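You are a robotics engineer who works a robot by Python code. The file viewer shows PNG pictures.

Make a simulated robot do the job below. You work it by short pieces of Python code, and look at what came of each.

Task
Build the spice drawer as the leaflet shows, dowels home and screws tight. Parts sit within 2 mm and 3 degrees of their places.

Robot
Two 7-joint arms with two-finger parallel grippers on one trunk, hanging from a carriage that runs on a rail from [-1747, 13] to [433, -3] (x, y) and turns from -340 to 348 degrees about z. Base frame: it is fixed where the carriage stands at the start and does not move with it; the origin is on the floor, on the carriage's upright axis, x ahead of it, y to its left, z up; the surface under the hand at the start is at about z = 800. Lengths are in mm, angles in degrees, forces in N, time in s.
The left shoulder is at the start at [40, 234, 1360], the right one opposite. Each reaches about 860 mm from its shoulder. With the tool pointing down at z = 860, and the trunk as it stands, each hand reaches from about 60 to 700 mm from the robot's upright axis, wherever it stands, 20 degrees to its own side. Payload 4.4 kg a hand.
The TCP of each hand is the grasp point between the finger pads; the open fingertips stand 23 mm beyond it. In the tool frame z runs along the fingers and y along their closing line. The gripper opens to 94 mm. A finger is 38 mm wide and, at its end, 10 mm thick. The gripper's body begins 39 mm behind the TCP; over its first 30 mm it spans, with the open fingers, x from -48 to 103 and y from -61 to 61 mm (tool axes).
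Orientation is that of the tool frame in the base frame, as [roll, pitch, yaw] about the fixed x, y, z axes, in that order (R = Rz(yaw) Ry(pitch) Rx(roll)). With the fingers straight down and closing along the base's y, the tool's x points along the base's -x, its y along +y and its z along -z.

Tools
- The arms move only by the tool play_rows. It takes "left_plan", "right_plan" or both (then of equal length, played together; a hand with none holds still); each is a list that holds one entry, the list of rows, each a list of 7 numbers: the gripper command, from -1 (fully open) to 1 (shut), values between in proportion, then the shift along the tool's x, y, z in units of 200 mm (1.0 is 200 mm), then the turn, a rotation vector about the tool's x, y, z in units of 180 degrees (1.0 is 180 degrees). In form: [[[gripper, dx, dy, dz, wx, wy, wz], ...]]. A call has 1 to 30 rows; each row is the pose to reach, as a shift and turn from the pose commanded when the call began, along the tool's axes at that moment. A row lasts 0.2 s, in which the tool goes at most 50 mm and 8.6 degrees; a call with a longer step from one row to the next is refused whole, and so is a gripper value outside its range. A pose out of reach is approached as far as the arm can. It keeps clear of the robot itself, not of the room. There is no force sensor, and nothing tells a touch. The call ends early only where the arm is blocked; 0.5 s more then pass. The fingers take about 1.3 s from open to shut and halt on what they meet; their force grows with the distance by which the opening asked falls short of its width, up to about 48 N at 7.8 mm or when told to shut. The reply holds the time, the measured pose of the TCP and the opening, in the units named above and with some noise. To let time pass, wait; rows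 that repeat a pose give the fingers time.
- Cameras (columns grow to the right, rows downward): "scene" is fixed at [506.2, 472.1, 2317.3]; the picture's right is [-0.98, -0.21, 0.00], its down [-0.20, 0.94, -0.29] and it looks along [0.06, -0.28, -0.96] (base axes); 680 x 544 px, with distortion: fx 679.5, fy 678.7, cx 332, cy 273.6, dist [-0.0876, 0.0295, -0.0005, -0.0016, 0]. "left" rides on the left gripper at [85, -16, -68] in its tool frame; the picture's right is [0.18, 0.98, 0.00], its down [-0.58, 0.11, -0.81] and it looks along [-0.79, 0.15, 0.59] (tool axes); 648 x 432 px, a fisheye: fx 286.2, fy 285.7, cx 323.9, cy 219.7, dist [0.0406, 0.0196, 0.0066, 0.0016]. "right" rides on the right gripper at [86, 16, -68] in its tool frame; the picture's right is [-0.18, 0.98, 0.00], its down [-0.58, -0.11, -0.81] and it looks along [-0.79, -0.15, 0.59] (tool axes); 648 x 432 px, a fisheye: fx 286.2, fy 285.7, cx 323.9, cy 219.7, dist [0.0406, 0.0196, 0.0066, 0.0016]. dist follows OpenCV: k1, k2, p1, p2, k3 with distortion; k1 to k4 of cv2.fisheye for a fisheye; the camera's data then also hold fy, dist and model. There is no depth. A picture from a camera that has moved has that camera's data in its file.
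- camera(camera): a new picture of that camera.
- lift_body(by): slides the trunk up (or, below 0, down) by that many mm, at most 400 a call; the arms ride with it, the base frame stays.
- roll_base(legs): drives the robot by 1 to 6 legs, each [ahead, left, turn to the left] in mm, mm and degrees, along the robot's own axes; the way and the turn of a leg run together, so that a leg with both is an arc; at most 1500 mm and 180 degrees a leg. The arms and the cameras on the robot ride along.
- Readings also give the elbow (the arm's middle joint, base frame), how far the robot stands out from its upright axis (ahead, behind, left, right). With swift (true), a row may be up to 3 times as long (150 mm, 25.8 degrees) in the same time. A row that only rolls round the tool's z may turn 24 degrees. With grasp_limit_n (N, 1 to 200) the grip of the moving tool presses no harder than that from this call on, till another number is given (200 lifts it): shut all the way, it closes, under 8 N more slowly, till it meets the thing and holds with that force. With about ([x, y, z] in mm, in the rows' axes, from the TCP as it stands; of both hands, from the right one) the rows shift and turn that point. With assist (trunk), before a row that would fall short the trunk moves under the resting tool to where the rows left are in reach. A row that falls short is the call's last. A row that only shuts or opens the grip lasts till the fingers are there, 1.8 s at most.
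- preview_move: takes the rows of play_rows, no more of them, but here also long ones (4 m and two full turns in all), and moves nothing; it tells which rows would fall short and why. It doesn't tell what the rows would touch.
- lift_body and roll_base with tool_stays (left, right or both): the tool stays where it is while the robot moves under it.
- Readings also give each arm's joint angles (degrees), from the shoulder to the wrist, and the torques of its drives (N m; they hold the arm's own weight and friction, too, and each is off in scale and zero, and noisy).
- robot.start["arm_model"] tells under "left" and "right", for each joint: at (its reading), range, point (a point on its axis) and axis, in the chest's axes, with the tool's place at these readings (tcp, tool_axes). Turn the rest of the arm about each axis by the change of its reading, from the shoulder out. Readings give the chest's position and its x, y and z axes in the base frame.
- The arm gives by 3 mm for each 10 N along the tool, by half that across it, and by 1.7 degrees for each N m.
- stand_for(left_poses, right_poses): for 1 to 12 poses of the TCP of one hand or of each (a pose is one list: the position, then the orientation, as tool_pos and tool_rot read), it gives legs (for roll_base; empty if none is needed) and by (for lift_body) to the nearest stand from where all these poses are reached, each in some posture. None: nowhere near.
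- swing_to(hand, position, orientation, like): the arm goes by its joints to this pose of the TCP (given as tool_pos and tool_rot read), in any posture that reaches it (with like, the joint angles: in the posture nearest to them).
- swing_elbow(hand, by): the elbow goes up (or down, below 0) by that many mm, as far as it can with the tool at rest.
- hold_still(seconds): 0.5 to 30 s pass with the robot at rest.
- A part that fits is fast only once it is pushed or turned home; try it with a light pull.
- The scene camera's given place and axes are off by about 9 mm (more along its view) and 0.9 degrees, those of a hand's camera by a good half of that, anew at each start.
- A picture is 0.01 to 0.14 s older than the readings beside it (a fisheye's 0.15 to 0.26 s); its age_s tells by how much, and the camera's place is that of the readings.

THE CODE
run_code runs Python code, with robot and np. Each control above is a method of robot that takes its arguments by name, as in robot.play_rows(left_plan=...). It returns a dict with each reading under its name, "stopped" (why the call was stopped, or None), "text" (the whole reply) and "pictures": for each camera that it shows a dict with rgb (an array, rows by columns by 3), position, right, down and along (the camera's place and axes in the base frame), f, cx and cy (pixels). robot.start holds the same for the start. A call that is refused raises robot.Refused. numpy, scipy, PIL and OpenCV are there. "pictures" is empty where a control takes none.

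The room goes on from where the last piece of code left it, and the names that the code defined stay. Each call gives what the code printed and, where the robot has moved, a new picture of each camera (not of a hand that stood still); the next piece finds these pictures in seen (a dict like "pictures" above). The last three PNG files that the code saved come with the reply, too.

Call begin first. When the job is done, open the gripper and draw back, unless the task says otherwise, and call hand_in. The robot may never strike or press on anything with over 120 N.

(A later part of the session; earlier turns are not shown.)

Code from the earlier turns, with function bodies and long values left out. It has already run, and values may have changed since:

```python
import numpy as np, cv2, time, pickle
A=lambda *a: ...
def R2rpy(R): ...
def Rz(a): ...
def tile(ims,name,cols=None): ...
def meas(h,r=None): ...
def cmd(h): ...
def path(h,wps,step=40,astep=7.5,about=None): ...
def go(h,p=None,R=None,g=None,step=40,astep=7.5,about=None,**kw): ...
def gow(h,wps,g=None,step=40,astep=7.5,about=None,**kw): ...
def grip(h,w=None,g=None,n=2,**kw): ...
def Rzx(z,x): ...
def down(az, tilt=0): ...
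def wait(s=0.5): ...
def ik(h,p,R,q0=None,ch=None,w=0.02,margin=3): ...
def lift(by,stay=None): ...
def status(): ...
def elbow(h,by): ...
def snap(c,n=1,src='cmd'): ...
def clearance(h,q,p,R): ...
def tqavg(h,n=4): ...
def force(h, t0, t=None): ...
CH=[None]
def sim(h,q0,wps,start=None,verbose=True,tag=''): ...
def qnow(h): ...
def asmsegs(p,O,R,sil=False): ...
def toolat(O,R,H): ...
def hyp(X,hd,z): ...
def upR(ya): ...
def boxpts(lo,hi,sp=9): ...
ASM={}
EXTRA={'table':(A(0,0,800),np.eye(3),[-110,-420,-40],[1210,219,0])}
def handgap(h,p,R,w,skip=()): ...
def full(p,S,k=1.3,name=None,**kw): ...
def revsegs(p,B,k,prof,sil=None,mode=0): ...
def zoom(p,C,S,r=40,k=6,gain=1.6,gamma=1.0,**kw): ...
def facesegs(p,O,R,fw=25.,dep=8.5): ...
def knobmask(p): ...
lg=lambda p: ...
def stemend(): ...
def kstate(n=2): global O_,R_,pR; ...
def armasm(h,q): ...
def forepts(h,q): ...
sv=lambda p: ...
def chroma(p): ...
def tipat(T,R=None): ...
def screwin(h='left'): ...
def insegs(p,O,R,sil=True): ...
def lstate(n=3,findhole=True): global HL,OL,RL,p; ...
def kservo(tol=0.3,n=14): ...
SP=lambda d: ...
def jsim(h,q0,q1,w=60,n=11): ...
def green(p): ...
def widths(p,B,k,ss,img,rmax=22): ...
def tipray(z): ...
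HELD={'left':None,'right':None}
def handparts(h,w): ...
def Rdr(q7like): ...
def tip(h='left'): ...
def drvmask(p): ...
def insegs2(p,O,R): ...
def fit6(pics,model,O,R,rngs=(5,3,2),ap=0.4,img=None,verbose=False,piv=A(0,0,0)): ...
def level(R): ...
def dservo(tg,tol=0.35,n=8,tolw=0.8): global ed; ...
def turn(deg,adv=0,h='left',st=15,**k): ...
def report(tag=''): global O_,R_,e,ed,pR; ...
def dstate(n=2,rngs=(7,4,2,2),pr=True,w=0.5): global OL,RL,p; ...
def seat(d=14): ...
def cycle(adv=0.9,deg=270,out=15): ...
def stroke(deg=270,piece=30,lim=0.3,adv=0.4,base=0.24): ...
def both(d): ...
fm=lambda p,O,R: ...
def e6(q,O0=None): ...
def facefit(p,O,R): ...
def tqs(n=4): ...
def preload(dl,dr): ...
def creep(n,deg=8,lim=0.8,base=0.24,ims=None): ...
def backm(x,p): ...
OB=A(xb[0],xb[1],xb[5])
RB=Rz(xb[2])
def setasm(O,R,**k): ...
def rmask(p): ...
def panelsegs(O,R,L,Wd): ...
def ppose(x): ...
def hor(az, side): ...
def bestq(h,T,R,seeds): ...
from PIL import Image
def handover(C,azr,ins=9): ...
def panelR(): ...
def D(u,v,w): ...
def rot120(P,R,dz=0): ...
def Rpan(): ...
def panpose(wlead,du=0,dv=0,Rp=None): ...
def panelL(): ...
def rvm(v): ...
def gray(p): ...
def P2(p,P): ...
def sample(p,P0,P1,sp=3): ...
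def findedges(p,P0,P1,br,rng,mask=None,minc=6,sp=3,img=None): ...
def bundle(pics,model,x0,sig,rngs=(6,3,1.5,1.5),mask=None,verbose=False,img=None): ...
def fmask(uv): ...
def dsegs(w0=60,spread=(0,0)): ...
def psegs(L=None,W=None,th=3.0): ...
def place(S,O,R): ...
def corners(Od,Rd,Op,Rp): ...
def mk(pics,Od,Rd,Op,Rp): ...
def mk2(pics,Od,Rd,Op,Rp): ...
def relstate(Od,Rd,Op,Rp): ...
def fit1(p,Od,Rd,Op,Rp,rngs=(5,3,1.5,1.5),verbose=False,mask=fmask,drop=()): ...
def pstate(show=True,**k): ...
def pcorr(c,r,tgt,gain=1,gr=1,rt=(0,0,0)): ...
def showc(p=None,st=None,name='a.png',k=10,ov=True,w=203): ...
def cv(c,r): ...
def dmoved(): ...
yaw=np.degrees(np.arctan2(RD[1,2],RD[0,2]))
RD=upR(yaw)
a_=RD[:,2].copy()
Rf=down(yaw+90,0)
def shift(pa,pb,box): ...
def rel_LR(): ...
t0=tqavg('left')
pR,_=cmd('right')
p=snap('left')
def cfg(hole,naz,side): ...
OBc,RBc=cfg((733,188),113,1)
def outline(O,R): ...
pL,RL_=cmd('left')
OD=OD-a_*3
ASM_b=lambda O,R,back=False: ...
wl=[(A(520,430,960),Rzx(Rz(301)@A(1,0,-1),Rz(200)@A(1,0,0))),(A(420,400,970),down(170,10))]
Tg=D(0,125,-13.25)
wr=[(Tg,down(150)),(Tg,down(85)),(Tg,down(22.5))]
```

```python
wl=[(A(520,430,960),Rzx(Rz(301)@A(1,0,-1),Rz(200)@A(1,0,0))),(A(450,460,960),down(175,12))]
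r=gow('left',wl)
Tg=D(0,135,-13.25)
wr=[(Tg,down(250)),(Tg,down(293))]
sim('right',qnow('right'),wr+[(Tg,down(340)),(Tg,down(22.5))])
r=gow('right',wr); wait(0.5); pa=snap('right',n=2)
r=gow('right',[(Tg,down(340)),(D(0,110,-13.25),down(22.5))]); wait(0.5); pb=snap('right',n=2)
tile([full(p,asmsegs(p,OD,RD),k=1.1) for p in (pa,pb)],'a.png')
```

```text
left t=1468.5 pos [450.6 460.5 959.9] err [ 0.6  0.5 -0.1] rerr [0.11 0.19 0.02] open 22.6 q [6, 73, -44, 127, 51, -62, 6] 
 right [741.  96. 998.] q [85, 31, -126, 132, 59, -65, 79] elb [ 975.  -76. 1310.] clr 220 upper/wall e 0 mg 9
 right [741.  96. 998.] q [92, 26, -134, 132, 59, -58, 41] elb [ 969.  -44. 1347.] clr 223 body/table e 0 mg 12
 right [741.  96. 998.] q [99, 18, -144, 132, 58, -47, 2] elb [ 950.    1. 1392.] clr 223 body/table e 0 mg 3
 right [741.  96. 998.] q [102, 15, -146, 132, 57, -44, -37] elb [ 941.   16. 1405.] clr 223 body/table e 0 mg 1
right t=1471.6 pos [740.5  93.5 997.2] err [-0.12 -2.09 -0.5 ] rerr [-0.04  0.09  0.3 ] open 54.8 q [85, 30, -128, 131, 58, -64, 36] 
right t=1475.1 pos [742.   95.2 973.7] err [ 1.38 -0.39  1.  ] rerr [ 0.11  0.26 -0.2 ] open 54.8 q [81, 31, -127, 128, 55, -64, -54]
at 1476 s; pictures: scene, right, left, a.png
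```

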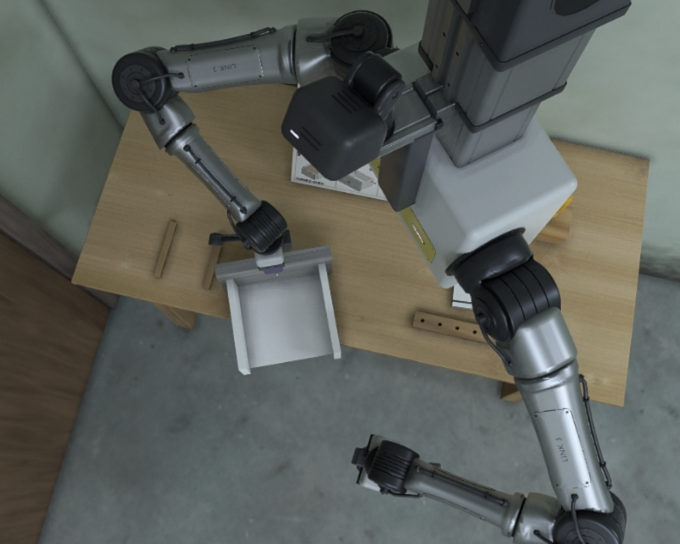

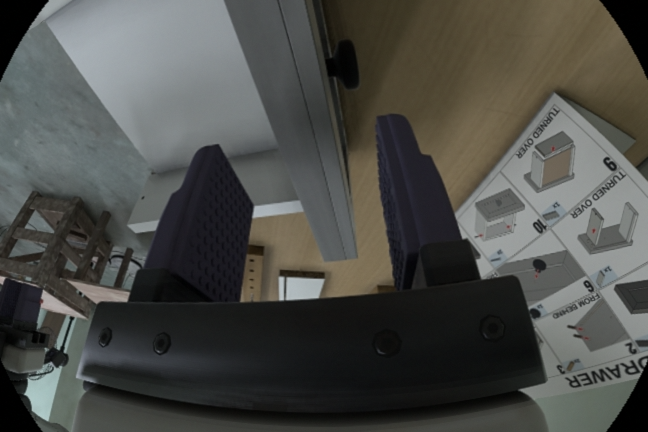

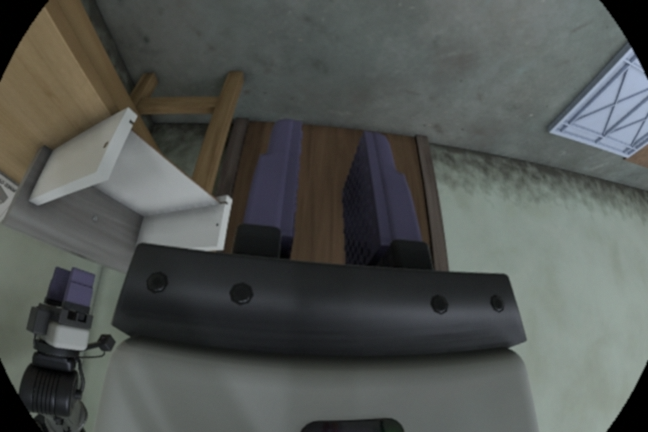

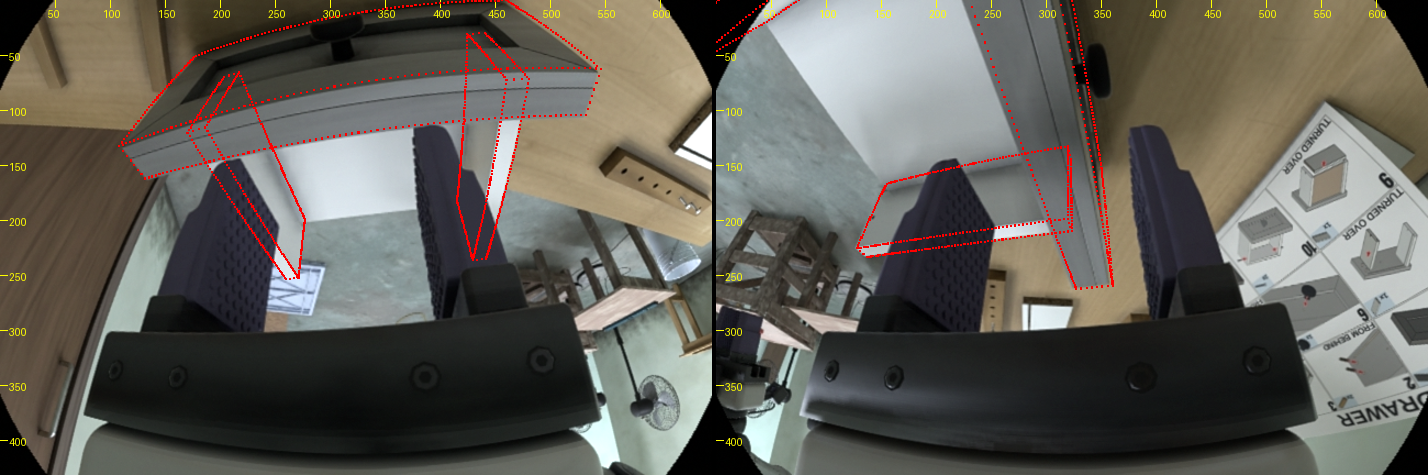

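```python
Rg=down(yaw-90)
Tg=D(0,49,-13.25)
print(handgap('right',Tg,Rg,50)[:3])
go('right',Tg,Rg,near=True,step=15)
grip('right',w=33,near=True,contact=True,quiet=True)
grip('right',g=1,n=4,near=True,contact=True)
wait(0.5); p0=snap('right',n=2); t0=tqavg('right')
HD=(Rg.T@(OD-Tg),Rg.T@RD)
go('right',Tg+A(0,0,20),Rg,near=True,step=4,contact=True); wait(0.5)
p=snap('right',n=2)
print(np.round(np.ravel(force('right',t0)),1), shift(p0,p,(20,120,110,200)))
pl=snap('left')
tile([full(p,asmsegs(p,OD+A(0,0,20),RD),k=1.1),full(pl,asmsegs(pl,OD+A(0,0,20),RD),k=1.1)],'a.png')
```

```text
[(10.5, 'finger', 'knob'), (11.7, 'finger', 'front'), (25.0, 'palm', 'front')]
right t=1476.9 pos [740.6  93.4 912.2] err [-0.02 -2.19  0.5 ] rerr [ 0.07  0.35 -0.24] open 54.8 q [71, 30, -126, 120, 49, -63, -57] 
right t=1479.2 pos [740.6  93.4 912.7] err [-0.02 -2.19  1.  ] rerr [ 0.07  0.35 -0.24] open 26.5 q [72, 30, -126, 120, 49, -63, -57] 
right t=1482.7 pos [740.4  93.8 932.6] err [-0.22 -1.79  0.9 ] rerr [-0.13  0.05 -0.04] open 26.5 q [74, 31, -125, 123, 51, -65, -57] 
[-2.2 -1.7 11.3  0.8 -0.4  0. ] (np.float64(0.29), np.float64(-0.35), 0.99)
at 1483 s; pictures: scene, right, a.png
```

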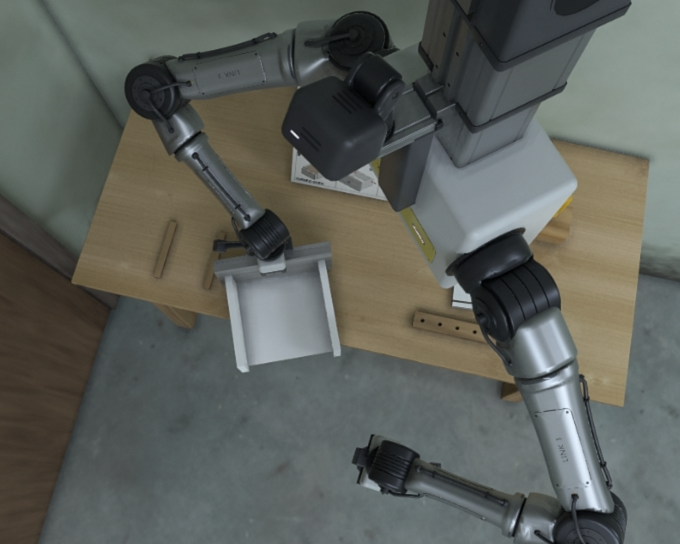

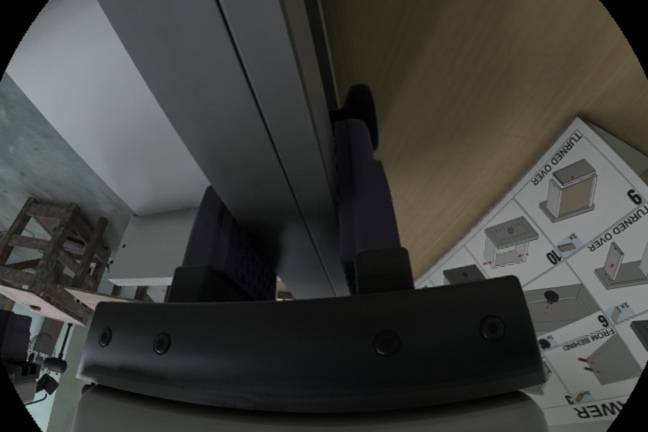

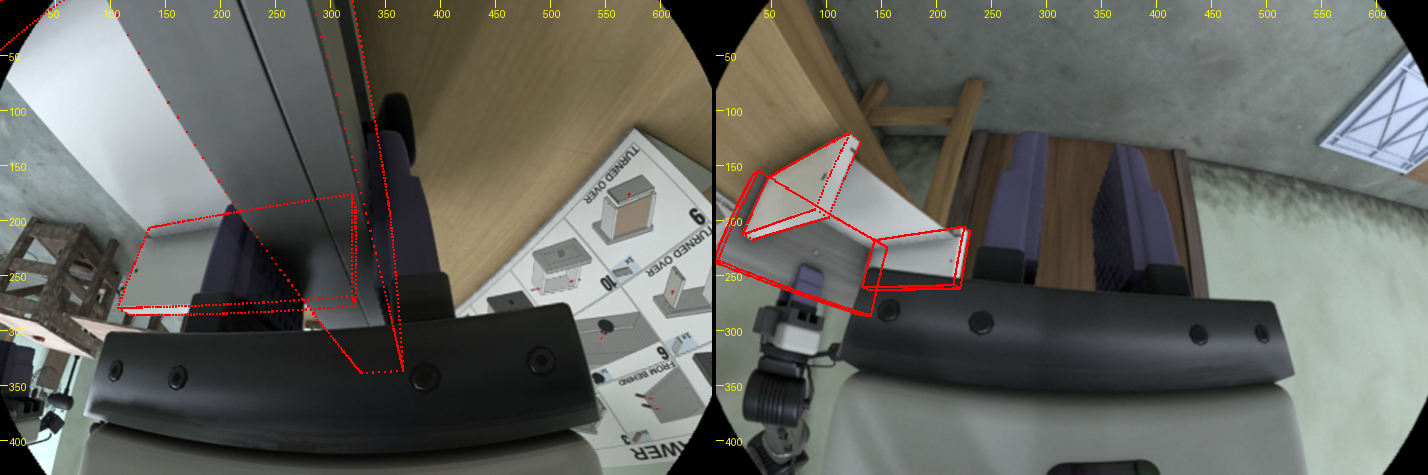

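```python
DPTS=np.vstack([boxpts(v[2],v[3],sp=25) for v in ASM.values()])
HELD['right']=HD[0]+DPTS@HD[1].T
ASM.clear()
Tn,Rn=toolat(OBc,RBc,HD); print(Tn,R2rpy(Rn))
up=A(0,0,20)
wr=[(A(680,80,Tn[2])+up,down(5)),(A(625,45,Tn[2])+up,down(330)),(Tn+up,Rn)]
sim('right',qnow('right'),wr)
for P,R in path('right',wr,step=15,astep=6):
    g=[x for x in handgap('right',P,R,27) if x[2]!='table'][0]; print(np.round(P),g)
```

```text
[586.27   6.33 911.7 ] [180.   0. -67.]
 right [680.  80. 932.] q [65, 28, -121, 128, 45, -74, -32] elb [ 942.  -81. 1205.] clr 156 body/table e 0 mg 16
 right [625.  45. 932.] q [51, 29, -115, 133, 36, -86, 4] elb [ 908. -112. 1139.] clr 157 body/table e 0 mg 11
 right [586.   6. 932.] q [36, 31, -109, 137, 25, -96, 38] elb [ 864. -166. 1087.] clr 75 elbow/leaflet e 0 mg 7
[728.  92. 932.] (29.0, 'held', 'batten')
[716.  89. 932.] (39.4, 'held', 'batten')
[704.  86. 932.] (50.3, 'held', 'batten')
[692.  83. 932.] (61.8, 'held', 'batten')
[680.  80. 932.] (73.8, 'held', 'batten')
[671.  74. 932.] (83.4, 'held', 'batten')
[662.  68. 932.] (92.0, 'held', 'batten')
[652.  62. 932.] (89.1, 'held', 'batten')
[643.  57. 932.] (78.9, 'held', 'batten')
[634.  51. 932.] (65.2, 'held', 'batten')
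[625.  45. 932.] (53.6, 'held', 'batten')
[619.  39. 932.] (47.9, 'held', 'batten')
[614.  34. 932.] (44.2, 'held', 'batten')
[608.  28. 932.] (42.4, 'held', 'batten')
[603.  23. 932.] (42.4, 'held', 'batten')
[597.  17. 932.] (44.5, 'held', 'batten')
[592.  12. 932.] (42.6, 'held', 'leaflet')
[586.   6. 932.] (34.3, 'held', 'leaflet')
at 1483 s; pictures: none, as the robot has not moved
```

```python
r=gow('right',wr[:2],step=15,astep=5,near=True)
status()
r=gow('right',wr[2:],step=15,astep=5,near=True)
status()
```

```text
right t=1486.2 pos [624.8  42.8 931.4] err [-0.2 -2.2 -0.3] rerr [0.38 0.47 0.4 ] open 26.5 q [51, 29, -115, 134, 35, -86, 4] 
left t=1486.2 pos [449.6 459.3 960.7] err [-0.4 -0.7  0.7] rerr [0.11 0.19 0.02] open 22.6 q [6, 72, -44, 126, 50, -61, 6] 
   elbow [114.1, 494.6, 1230.4] tq [6.11, 13.32, 8.25, 4.9, -0.31, 0.08, 0.21]
right t=1486.2 pos [624.8  42.8 931.4] err [-0.2 -2.2 -0.3] rerr [0.38 0.47 0.4 ] open 26.5 q [51, 29, -115, 134, 35, -86, 4] 
   elbow [910.0, -114.7, 1139.8] tq [11.87, -3.85, 5.07, 9.65, -0.18, -0.23, -0.29]
robot [430.6, -2.7, 40.0] chest [428.9, -4.3, 1363.2]
right t=1488.3 pos [586.    4.9 932.3] err [-0.27 -1.43  0.6 ] rerr [0.12 0.49 0.3 ] open 26.5 q [36, 32, -109, 137, 25, -96, 37] 
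left t=1488.3 pos [449.8 459.3 960.6] err [-0.2 -0.7  0.6] rerr [0.11 0.19 0.02] open 22.6 q [6, 72, -44, 126, 50, -61, 6] 
   elbow [112.8, 493.3, 1231.7] tq [5.49, 14.04, 8.1, 5.06, -0.31, -0.02, 0.22]
right t=1488.3 pos [586.    4.9 932.3] err [-0.27 -1.43  0.6 ] rerr [0.12 0.49 0.3 ] open 26.5 q [36, 32, -109, 137, 25, -96, 37] 
   elbow [863.3, -170.5, 1089.8] tq [8.81, -2.42, 3.03, 11.15, -0.27, -0.52, -0.27]
robot [430.6, -2.7, 40.0] chest [429.3, -3.6, 1365.6]
at 1488 s; pictures: scene, right
```

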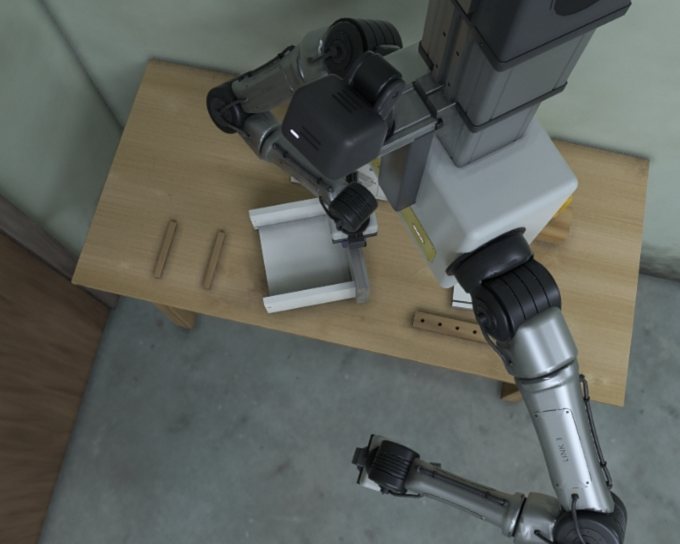

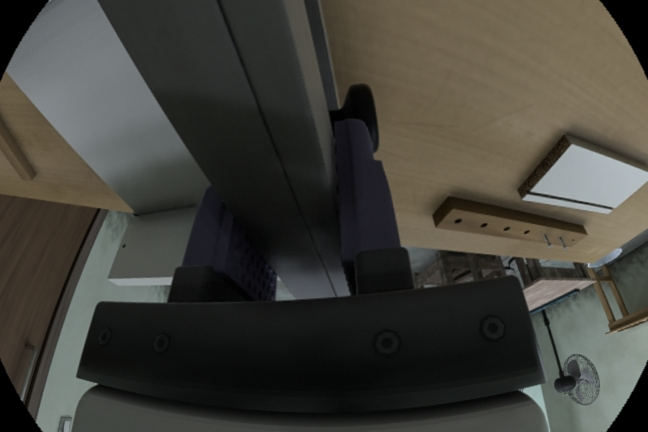

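```python
elbow('right',70)
t0=tqavg('right')
go('right',Tn+A(0,0,5),Rn,near=True,step=4,contact=True,quiet=True)
go('right',Tn+A(0,0,-0.7),Rn,near=True,step=1.5,contact=True); wait(0.5)
print(np.round(np.ravel(force('right',t0)),1))
grip('right',w=55,near=True,contact=True)
HELD['right']=None
OD,RD=OBc.copy(),RBc.copy(); a_=RD[:,2].copy(); u_=RD[:,0].copy(); ASM_b(OD,RD)
wr=[(Tn+A(0,0,42),Rn),(Tn+A(70,40,60),Rn)]
sim('right',qnow('right'),wr)
gow('right',wr,near=True,step=12)
status()
```

```text
right t=1489.8 pos [586.1   4.4 932.3] err [-0.17 -1.93  0.6 ] rerr [0.01 0.22 0.  ] open 26.5 q [59, 19, -133, 137, 31, -83, 62] 
  elbow [905.3, -42.1, 1162.4] None
right t=1493.7 pos [585.9   6.1 912. ] err [-0.37 -0.23  1.  ] rerr [ 0.22 -0.01  0.1 ] open 26.6 q [53, 23, -129, 134, 28, -84, 55] 
[-3.1 -1.3 -4.2  0.4 -0.5 -0.1]
right t=1495.7 pos [586.3   6.3 911.5] err [ 0.03 -0.03  0.5 ] rerr [ 0.22 -0.01  0.1 ] open 54.7 q [53, 23, -129, 134, 28, -84, 55] 
 right [586.   6. 954.] q [55, 22, -126, 140, 32, -89, 57] elb [ 903.  -68. 1148.] clr 138 cam/leaflet e 0 mg 4
 right [656.  46. 972.] q [66, 29, -122, 138, 43, -80, 46] elb [ 945.  -86. 1211.] clr 160 cam/leaflet e 0 mg 4
right t=1498.3 pos [657.3  44.4 971.9] err [ 1.03 -1.93  0.2 ] rerr [ 0.22 -0.01  0.1 ] open 54.7 q [66, 30, -122, 138, 42, -80, 47] 
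left t=1498.3 pos [450.  459.1 960.4] err [ 0.  -0.9  0.4] rerr [0.11 0.19 0.02] open 22.6 q [6, 72, -44, 126, 50, -61, 6] 
   elbow [112.0, 494.0, 1231.8] tq [6.29, 14.07, 8.21, 4.89, -0.17, -0.12, 0.31]
right t=1498.3 pos [657.3  44.4 971.9] err [ 1.03 -1.93  0.2 ] rerr [ 0.22 -0.01  0.1 ] open 54.7 q [66, 30, -122, 138, 42, -80, 47] 
   elbow [946.9, -87.1, 1214.6] tq [11.2, -1.63, 3.08, 5.22, 0.17, -0.24, -0.42]
robot [430.6, -2.7, 40.0] chest [429.7, -4.2, 1366.1]
at 1498 s; pictures: scene, right
```

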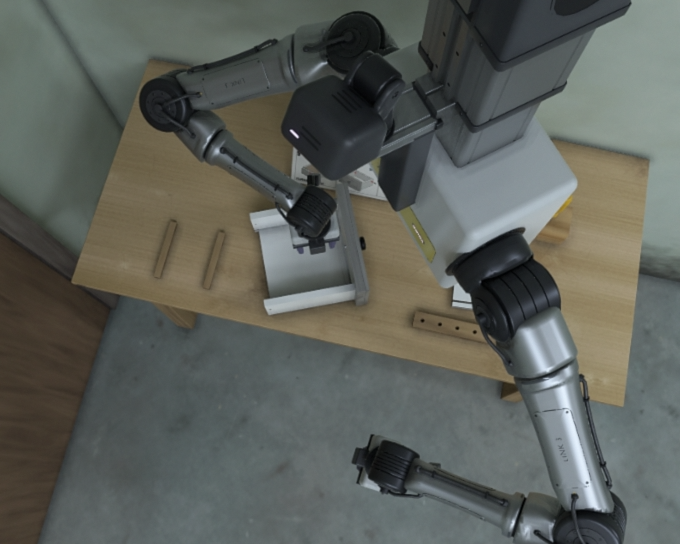

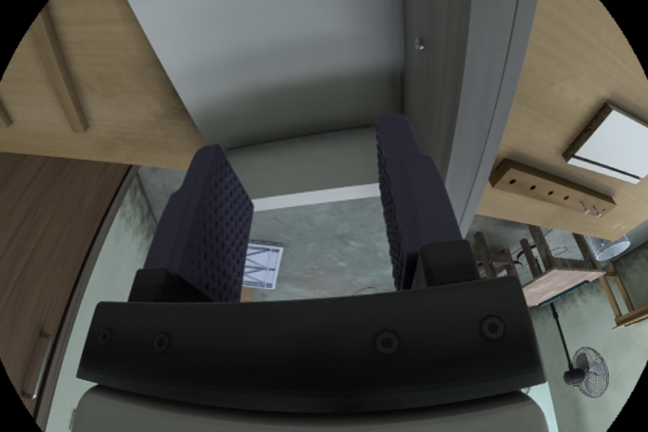

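```python
print(OB,R2rpy(RB))
Rb=down(184.6); Tb=OB+Rb[:,0]*52; Tb[2]=825
wl=[(A(330,330,950),down(180,10)),(A(220,140,930),down(184.6,0)),(A(200,30,920),Rb),(Tb,Rb)]
sim('left',qnow('left'),wl)
wr=[(A(760,150,1010),down(330)),(A(780,200,1030),down(20))]
sim('right',qnow('right'),wr)
```

```text
[244.39  31.37 814.23] [0.   0.   4.58]
 left [330. 330. 950.] q [-19, 81, -52, 143, 14, -55, 38] elb [  68.  477. 1284.] clr 188 body/table e 0 mg 1
 left [220. 140. 930.] q [-48, 60, -60, 141, -21, -73, 46] elb [  -1.  348. 1214.] clr 155 body/table e 11 mg 1
 left [200.  30. 920.] q [-53, 46, -68, 131, -37, -75, 46] elb [ -18.  249. 1188.] clr 127 body/drivers e 0 mg 7
 left [193.  27. 825.] q [-47, 41, -66, 115, -32, -64, 49] elb [   4.  237. 1151.] clr 50 body/table e 0 mg 16
 right [ 760.  150. 1010.] q [85, 28, -121, 123, 67, -65, -9] elb [ 969.  -54. 1319.] clr 207 body/table e 0 mg 9
 right [ 780.  200. 1030.] q [92, 22, -123, 115, 77, -60, -64] elb [ 959.  -17. 1359.] clr 238 upper/wall e 0 mg 23
at 1498 s; pictures: none, as the robot has not moved
```

```python
gow('right',wr[:1])
lift(45)
wl=[(A(330,380,930),down(180,10)),(A(180,260,905),down(184.6,5)),(A(150,120,905),down(184.6,0)),(A(225,30,915),Rb)]
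sim('left',qnow('left'),wl+[(Tb,Rb)])
```

```text
right t=1499.7 pos [ 760.3  149.2 1010. ] err [ 0.3 -0.8  0. ] rerr [-0.16  0.32  0.  ] open 54.7 q [86, 28, -122, 123, 68, -64, -9] 
chest [429.3, -4.3, 1409.0] None
 left [330. 380. 930.] q [-17, 77, -49, 128, 22, -46, 28] elb [  69.  468. 1301.] clr 193 body/table e 0 mg 15
 left [180. 260. 905.] q [-44, 75, -54, 126, -17, -45, 58] elb [  27.  428. 1309.] clr 130 body/table e 0 mg 15
 left [150. 120. 905.] q [-51, 58, -61, 124, -29, -59, 54] elb [  -9.  331. 1259.] clr 130 body/table e 0 mg 15
 left [225.  30. 915.] q [-48, 41, -66, 125, -31, -73, 44] elb [  -0.  234. 1198.] clr 123 body/drivers e 0 mg 17
 left [193.  27. 825.] q [-44, 38, -64, 106, -31, -59, 49] elb [  15.  226. 1176.] clr 50 body/table e 0 mg 20
at 1501 s; pictures: scene, right, left
```

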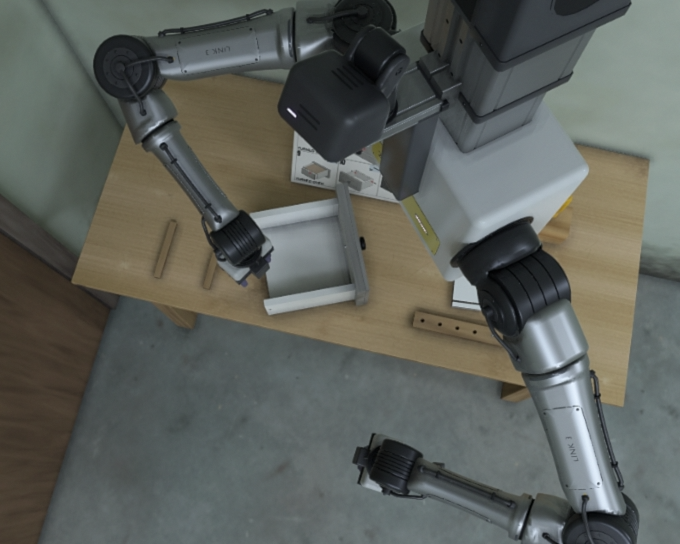

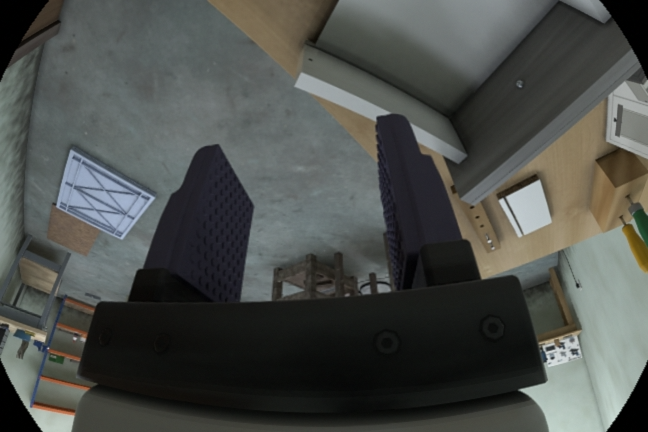

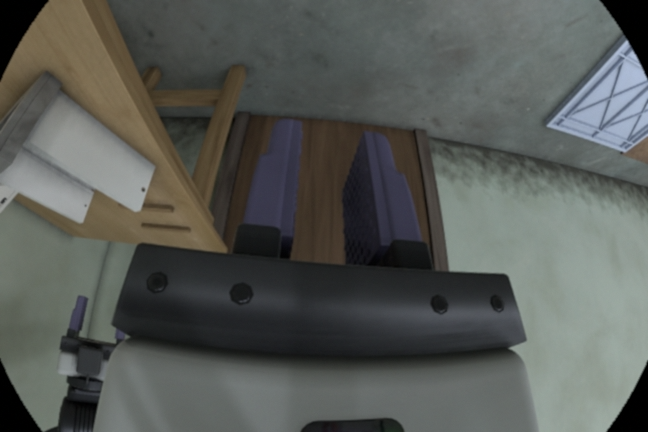

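```python
grip('left',g=-1,quiet=True)
gow('left',wl[:3]); wait(0.5); pa=snap('left',n=2)
go('left',A(195,28,905),Rb); wait(0.5); pb=snap('left',n=2)
def backsegs(L=189,H=85.5,th=14.8,gv=12.55):
    a=L/2;b=H/2
    return [(A(-a,-b,0),A(a,-b,0),A(0,1,0),'top'),(A(-a,b,0),A(a,b,0),A(0,-1,0),'bot'),(A(-a,-b,0),A(-a,b,0),A(1,0,0),'e-'),(A(a,-b,0),A(a,b,0),A(-1,0,0),'e+'),
      (A(-a,b-gv-1.9,0),A(a,b-gv-1.9,0),A(0,-1,0),'g1'),(A(-a,b-gv+1.9,0),A(a,b-gv+1.9,0),A(0,1,0),'g2')]
tile([full(p,[s[:2] for s in place(backsegs(),OB,RB)],k=1.1) for p in (pa,pb)],'a.png')
```

```text
left t=1505.7 pos [150.7 115.9 905.9] err [ 0.7 -4.1  0.9] rerr [ 0.12 -0.29  0.  ] open 93.7 q [-52, 58, -60, 124, -30, -59, 54] 
left t=1507.2 pos [195.1  26.7 903.6] err [ 0.1 -1.3 -1.4] rerr [ 0.02 -0.3   0.1 ] open 93.7 q [-51, 42, -65, 121, -34, -68, 48]
at 1508 s; pictures: scene, left, a.png
```

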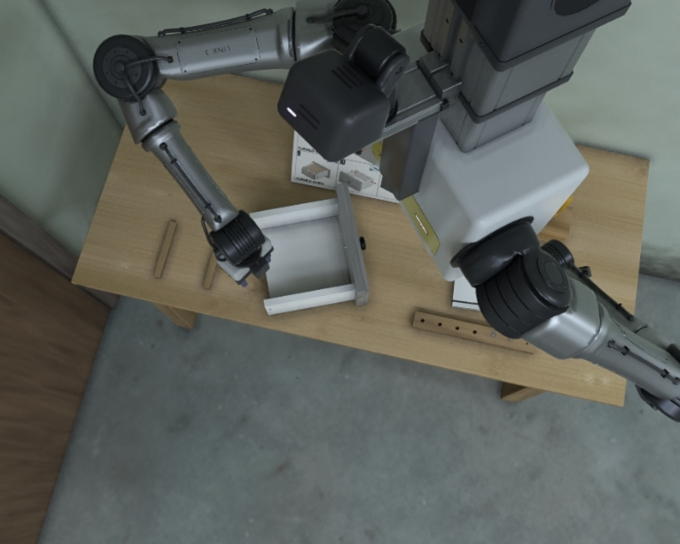

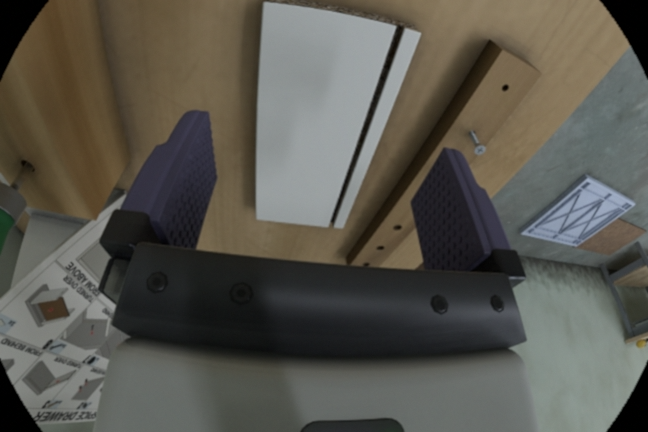

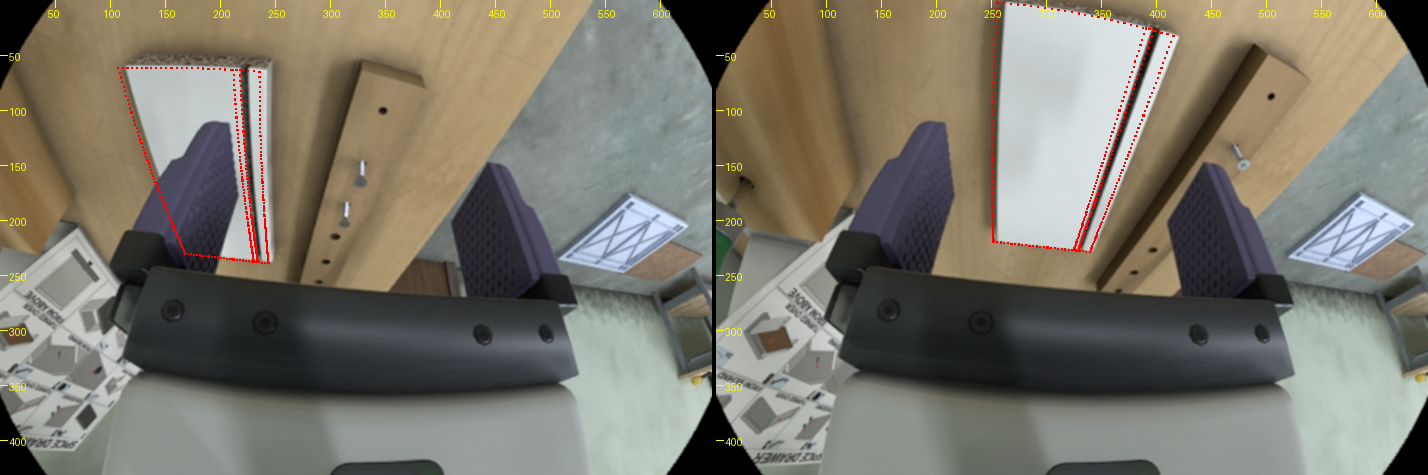

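```python
def fitback(p,O,R,rngs=(8,4,2,1.5),mask=None,free6=False,verbose=False):
    un=lambda x:(O+x[:3],rvm(x[3:6])@R)
    m=lambda x,j:place(backsegs(),*un(x))
    x,e,n=bundle([p],m,np.zeros(6),[10,10,2,0.3,0.3,3] if not free6 else [10,10,10,3,3,3],rngs=rngs,mask=mask,verbose=verbose)
    return un(x),x,e,n
(O1,R1),x,e,n=fitback(pb,OB,RB,verbose=True); print(O1,R2rpy(R1),e,n)
yb=R2rpy(R1)[2]; Rb=down(180+yb); Tb=O1+Rb[:,0]*52; Tb[2]=825
go('left',Tb+A(0,0,28),Rb,near=True,step=15); wait(0.5); pb=snap('left',n=2)
(O2,R2),x,e,n=fitback(pb,O1,R1,verbose=True,mask=lambda uv:uv[:,1]>240); print(O2,R2rpy(R2),e,n)
full(pb,[s[:2] for s in place(backsegs(),O2,R2)],k=1.8,name='a.png')
```

```text
0 top 69 -0.05 0.13 | 0 bot 69 -0.05 0.14 | 0 e- 45 0.0 0.22 | 0 e+ 26 0.1 0.14 | 0 g1 69 -0.2 0.07 | 0 g2 69 -0.49 0.28 | 
[243.75  34.9  813.2 ] [-0.16 -0.3   4.51] 0.1648580082256774 347
left t=1508.8 pos [191.   27.3 851.4] err [-0.92 -3.52 -1.6 ] rerr [-0.07 -0.41  0.19] open 93.7 q [-47, 40, -64, 111, -32, -61, 49] 
0 top 67 -0.0 0.13 | 0 bot 60 0.07 0.09 | 0 e- 68 -0.02 0.21 | 0 g1 62 -0.26 0.08 | 0 g2 61 -1.07 0.24 | 
[243.78  35.04 813.78] [-0.06  0.07  4.43] 0.1692879325286203 318
at 1509 s; pictures: scene, left, a.png
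```

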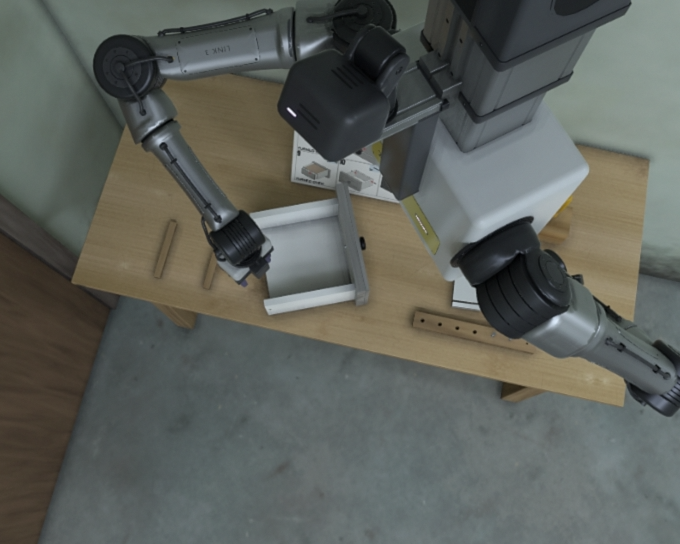

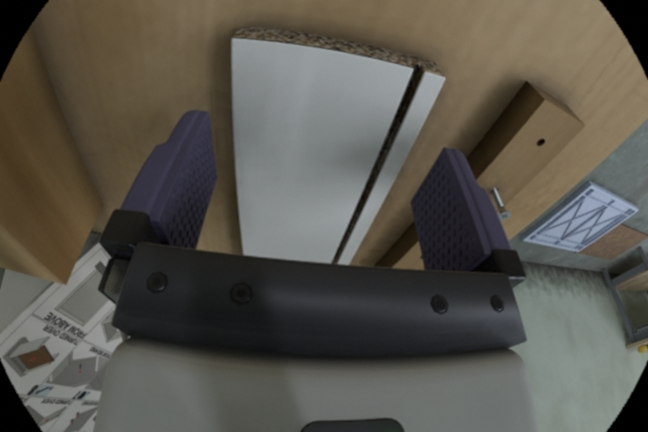

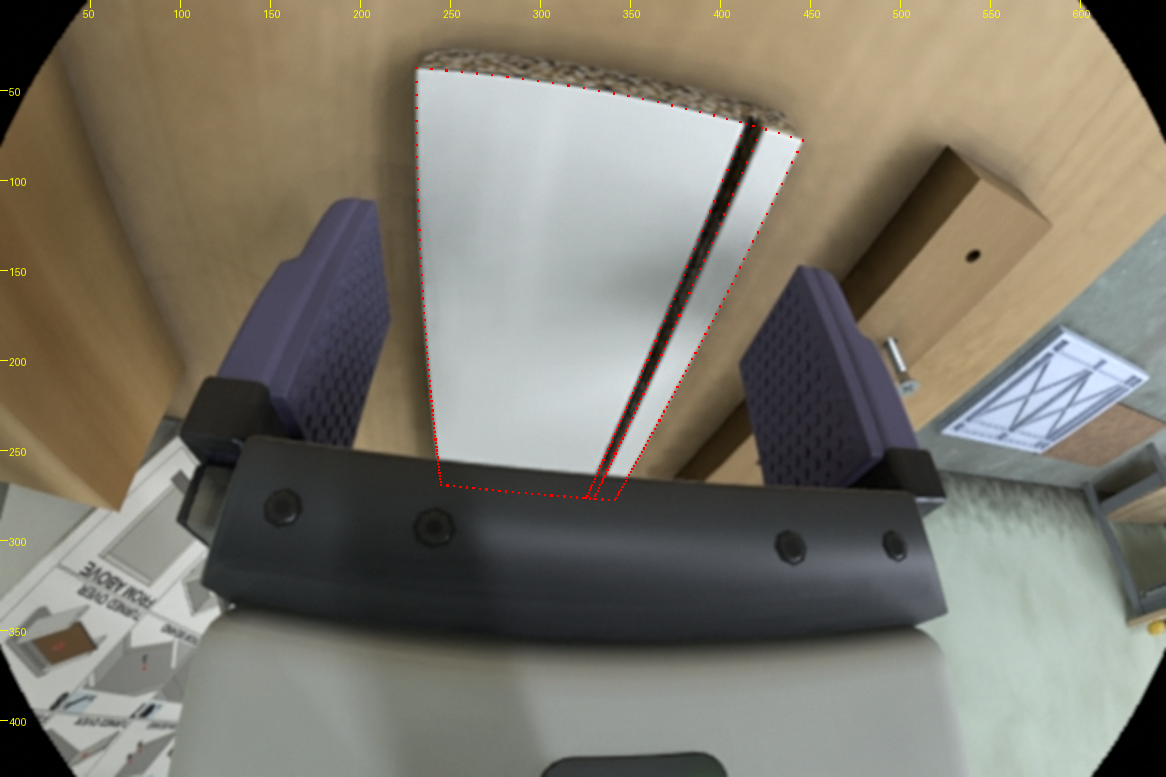

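```python
Rb=down(180+R2rpy(R2)[2]); Tb=O2+Rb[:,0]*52; Tb[2]=824.6
EXTRA.pop('back',None)
go('left',Tb,Rb,near=True,step=6,contact=True)
grip('left',g=1,n=5,near=True,contact=True)
HB=(Rb.T@(O2-Tb),Rb.T@R2)
BPTS=boxpts([-94.5,-42.75,-14.8],[94.5,42.75,0],sp=15)
HELD['left']=HB[0]+BPTS@HB[1].T
go('left',Tb+A(0,0,15),Rb,near=True,step=4,contact=True)
go('left',Tb+A(0,0,75),Rb,near=True,step=15); wait(0.5)
pb=snap('left',n=2)
pL,RL_=cmd('left')
(O3,R3),x,e,n=fitback(pb,pL+RL_@HB[0],RL_@HB[1],verbose=True,mask=lambda uv:uv[:,1]>125,free6=True); print(np.round(x,2),e,n)
full(pb,[s[:2] for s in place(backsegs(),O3,R3)],k=1.8,name='a.png')
```

```text
left t=1510.7 pos [191.8  30.3 823.9] err [-0.14 -0.72 -0.7 ] rerr [-0.07 -0.41  0.27] open 93.7 q [-45, 38, -63, 106, -31, -58, 49] 
left t=1512.3 pos [191.6  30.4 824. ] err [-0.34 -0.62 -0.6 ] rerr [-0.17 -0.41  0.27] open 84.5 q [-45, 38, -63, 106, -31, -58, 49] 
left t=1513.4 pos [190.8  29.9 839.6] err [-1.14 -1.12  0.  ] rerr [-0.18 -0.22  0.27] open 84.5 q [-46, 39, -64, 109, -31, -60, 49] 
left t=1514.6 pos [193.8  30.  899. ] err [ 1.86 -1.02 -0.6 ] rerr [-0.08 -0.21  0.27] open 84.5 q [-51, 43, -64, 120, -34, -67, 48] 
0 top 19 -0.0 0.14 | 0 bot 3 0.08 0.05 | 0 e- 84 -0.02 0.16 | 0 g1 7 -0.11 0.19 | 0 g2 2 -1.67 0.02 | 
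[-0.13  0.69  3.39  1.07 -1.98  0.06] 0.10601354471505843 115
at 1515 s; pictures: scene, left, a.png
```

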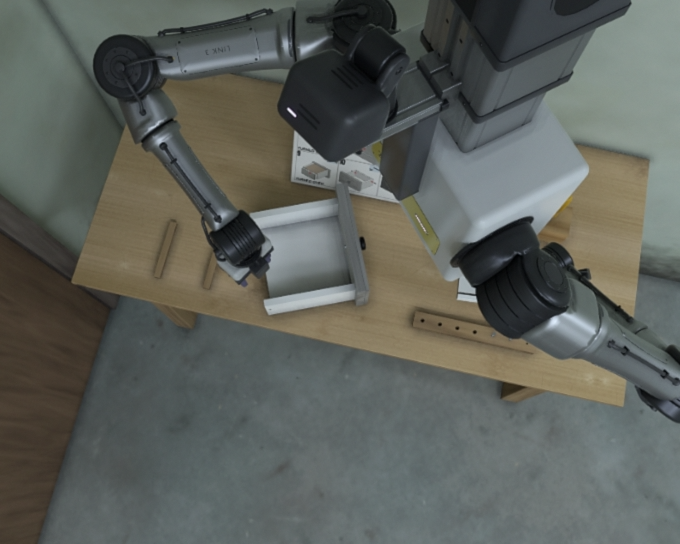

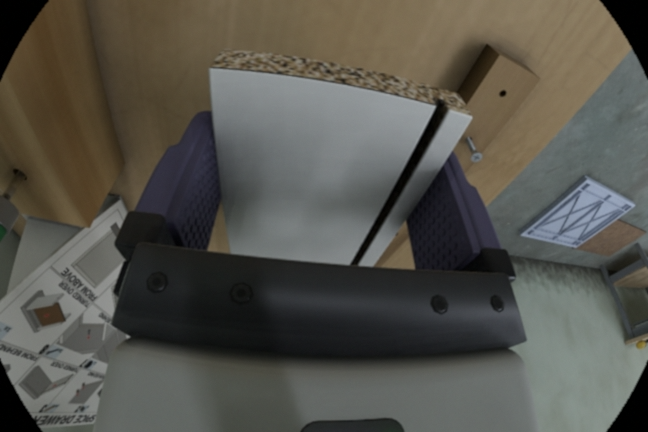

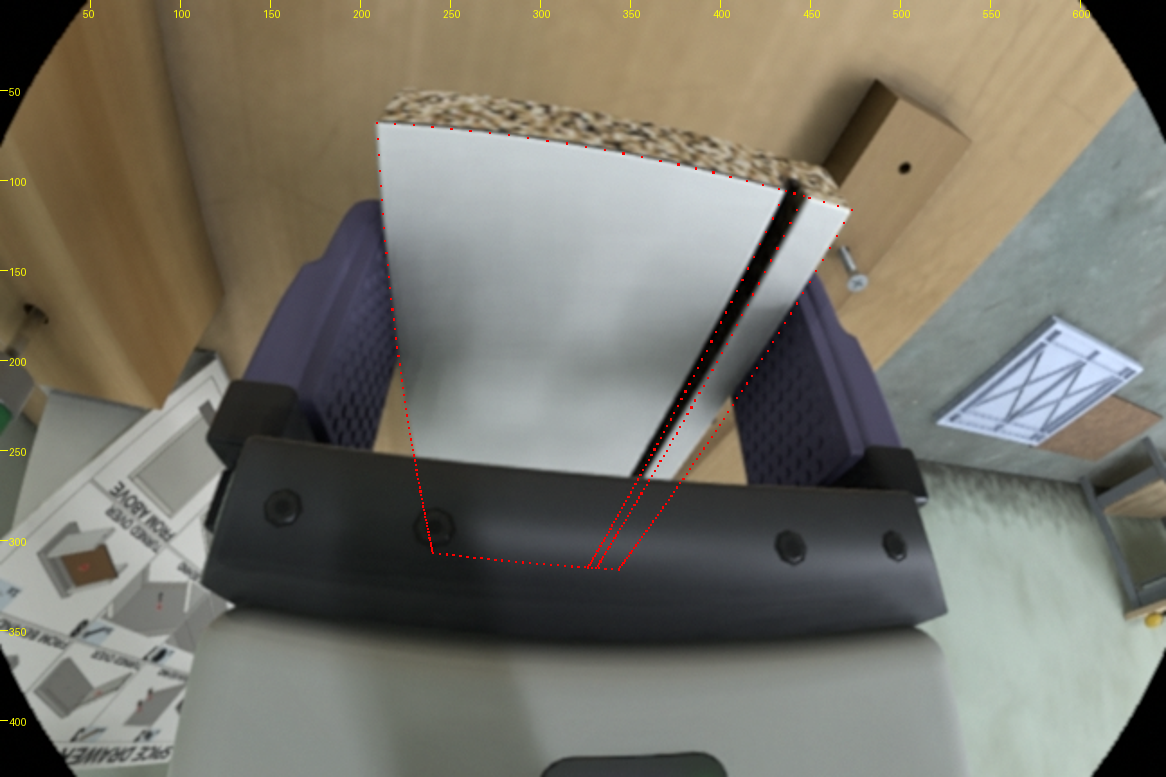

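```python
(O3,R3),x,e,n=fitback(pb,pL+RL_@HB[0],RL_@HB[1],verbose=True,mask=lambda uv:uv[:,1]>250,free6=True); print(np.round(x,2),e,n)
HB=(RL_.T@(O3-pL),RL_.T@R3); print(HB[0],np.round(HB[1],3))
Rl=hor(315,-1); Cb=A(640,335,935)
Tl=Cb-Rl@HB[0]
wl=[(A(150,130,920),down(184.6,0)),(A(180,280,920),down(184.6,5)),(A(340,390,935),down(190,15)),(A(500,380,935),Rzx(Rz(330)@A(1,0,-1),Rz(225)@A(1,0,0))),(Tl,Rl)]
sim('left',qnow('left'),wl)
Rr=down(45); Tr=Cb+Rl[:,2]*7.4-Rl[:,0]*45+A(0,0,42.75-13)
wr=[(A(770,230,1050),down(10)),(Tr+A(0,0,70),Rr)]
sim('right',qnow('right'),wr+[(Tr,Rr)])
```

```text
0 top 47 -0.01 0.27 | 0 bot 49 0.11 0.2 | 0 e- 84 -0.02 0.19 | 0 g1 54 -0.21 0.09 | 0 g2 47 -1.12 0.38 | 
[-0.17  0.37 -0.22  0.49  0.34 -0.19] 0.1703159587825885 281
[-51.86   0.38  11.04] [[-1.   -0.   -0.01]
 [-0.    1.   -0.01]
 [ 0.01 -0.01 -1.  ]]
 left [150. 130. 920.] q [-52, 61, -60, 127, -29, -59, 54] elb [ -10.  343. 1271.] clr 134 body/table e 0 mg 14
 left [180. 280. 920.] q [-45, 79, -52, 128, -16, -43, 59] elb [  35.  446. 1330.] clr 145 body/table e 0 mg 15
 left [340. 390. 935.] q [-21, 77, -45, 128, 16, -42, 41] elb [  64.  466. 1303.] clr 156 body/table e 0 mg 14
 left [500. 380. 935.] q [-3, 61, -46, 113, 76, -28, 29] elb [ 115.  452. 1207.] clr 191 cam/table e 0 mg 18
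 left [596. 306. 935.] q [-4, 30, -30, 87, 127, -61, -24] elb [ 198.  338. 1077.] clr 130 body/table e 0 mg 36
 right [ 770.  230. 1050.] q [89, 17, -123, 108, 77, -59, -55] elb [ 944.   13. 1384.] clr 242 upper/wall e 0 mg 24
 right [ 677.  362. 1035.] q [83, -6, -118, 84, 86, -62, -93] elb [ 847.  129. 1351.] clr 269 upper/wall e 0 mg 17
 right [677. 362. 965.] q [76, -8, -122, 75, 82, -58, -96] elb [ 827.  131. 1303.] clr 219 body/table e 0 mg 15
at 1515 s; pictures: none, as the robot has not moved
```

```python
gow('left',wl,step=30,astep=6)
grip('right',w=40,quiet=True)
gow('right',wr)
wait(0.5); pa=snap('right',n=2)
def backL():
    p,R=cmd('left'); return p+R@HB[0],R@HB[1]
def boxsegs(O,R,lo,hi):
    import itertools
    V=[A(c) for c in itertools.product(*zip(lo,hi))]
    return [(O+R@a,O+R@b) for i,a in enumerate(V) for b in V[i+1:] if (a!=b).sum()==1]
BLO,BHI=[-94.5,-42.75,-14.8],[94.5,42.75,0]
full(pa,boxsegs(*backL(),BLO,BHI),k=1.8,name='a.png'); status()
```

```text
left t=1522.9 pos [594.2 304.1 936.8] err [-1.32 -2.04  1.42] rerr [ 0.   -0.14  0.2 ] open 84.5 q [-2, 33, -36, 88, 133, -58, -27] 
right t=1526.5 pos [ 676.9  362.2 1034.6] err [-0.15  0.61 -0.15] rerr [-0.14 -0.14  0.2 ] open 39.6 q [83, -6, -118, 83, 86, -62, -93] 
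left t=1527.0 pos [594.  304.4 936.7] err [-1.52 -1.74  1.32] rerr [ 0.14 -0.14  0.3 ] open 84.5 q [-2, 33, -36, 88, 132, -58, -27] 
   elbow [197.7, 354.0, 1086.4] tq [5.61, 6.04, 5.95, 7.97, 0.72, -0.75, 0.16]
right t=1527.0 pos [ 677.2  361.9 1034.7] err [ 0.15  0.31 -0.05] rerr [ 0.   -0.14  0.1 ] open 39.6 q [83, -6, -118, 83, 86, -62, -93] 
   elbow [845.5, 126.6, 1351.8] tq [17.36, -3.25, 5.94, -0.89, 0.06, -0.24, -0.1]
robot [430.6, -2.7, 40.0] chest [428.7, -3.6, 1412.4]
at 1527 s; pictures: scene, right, left, a.png
```

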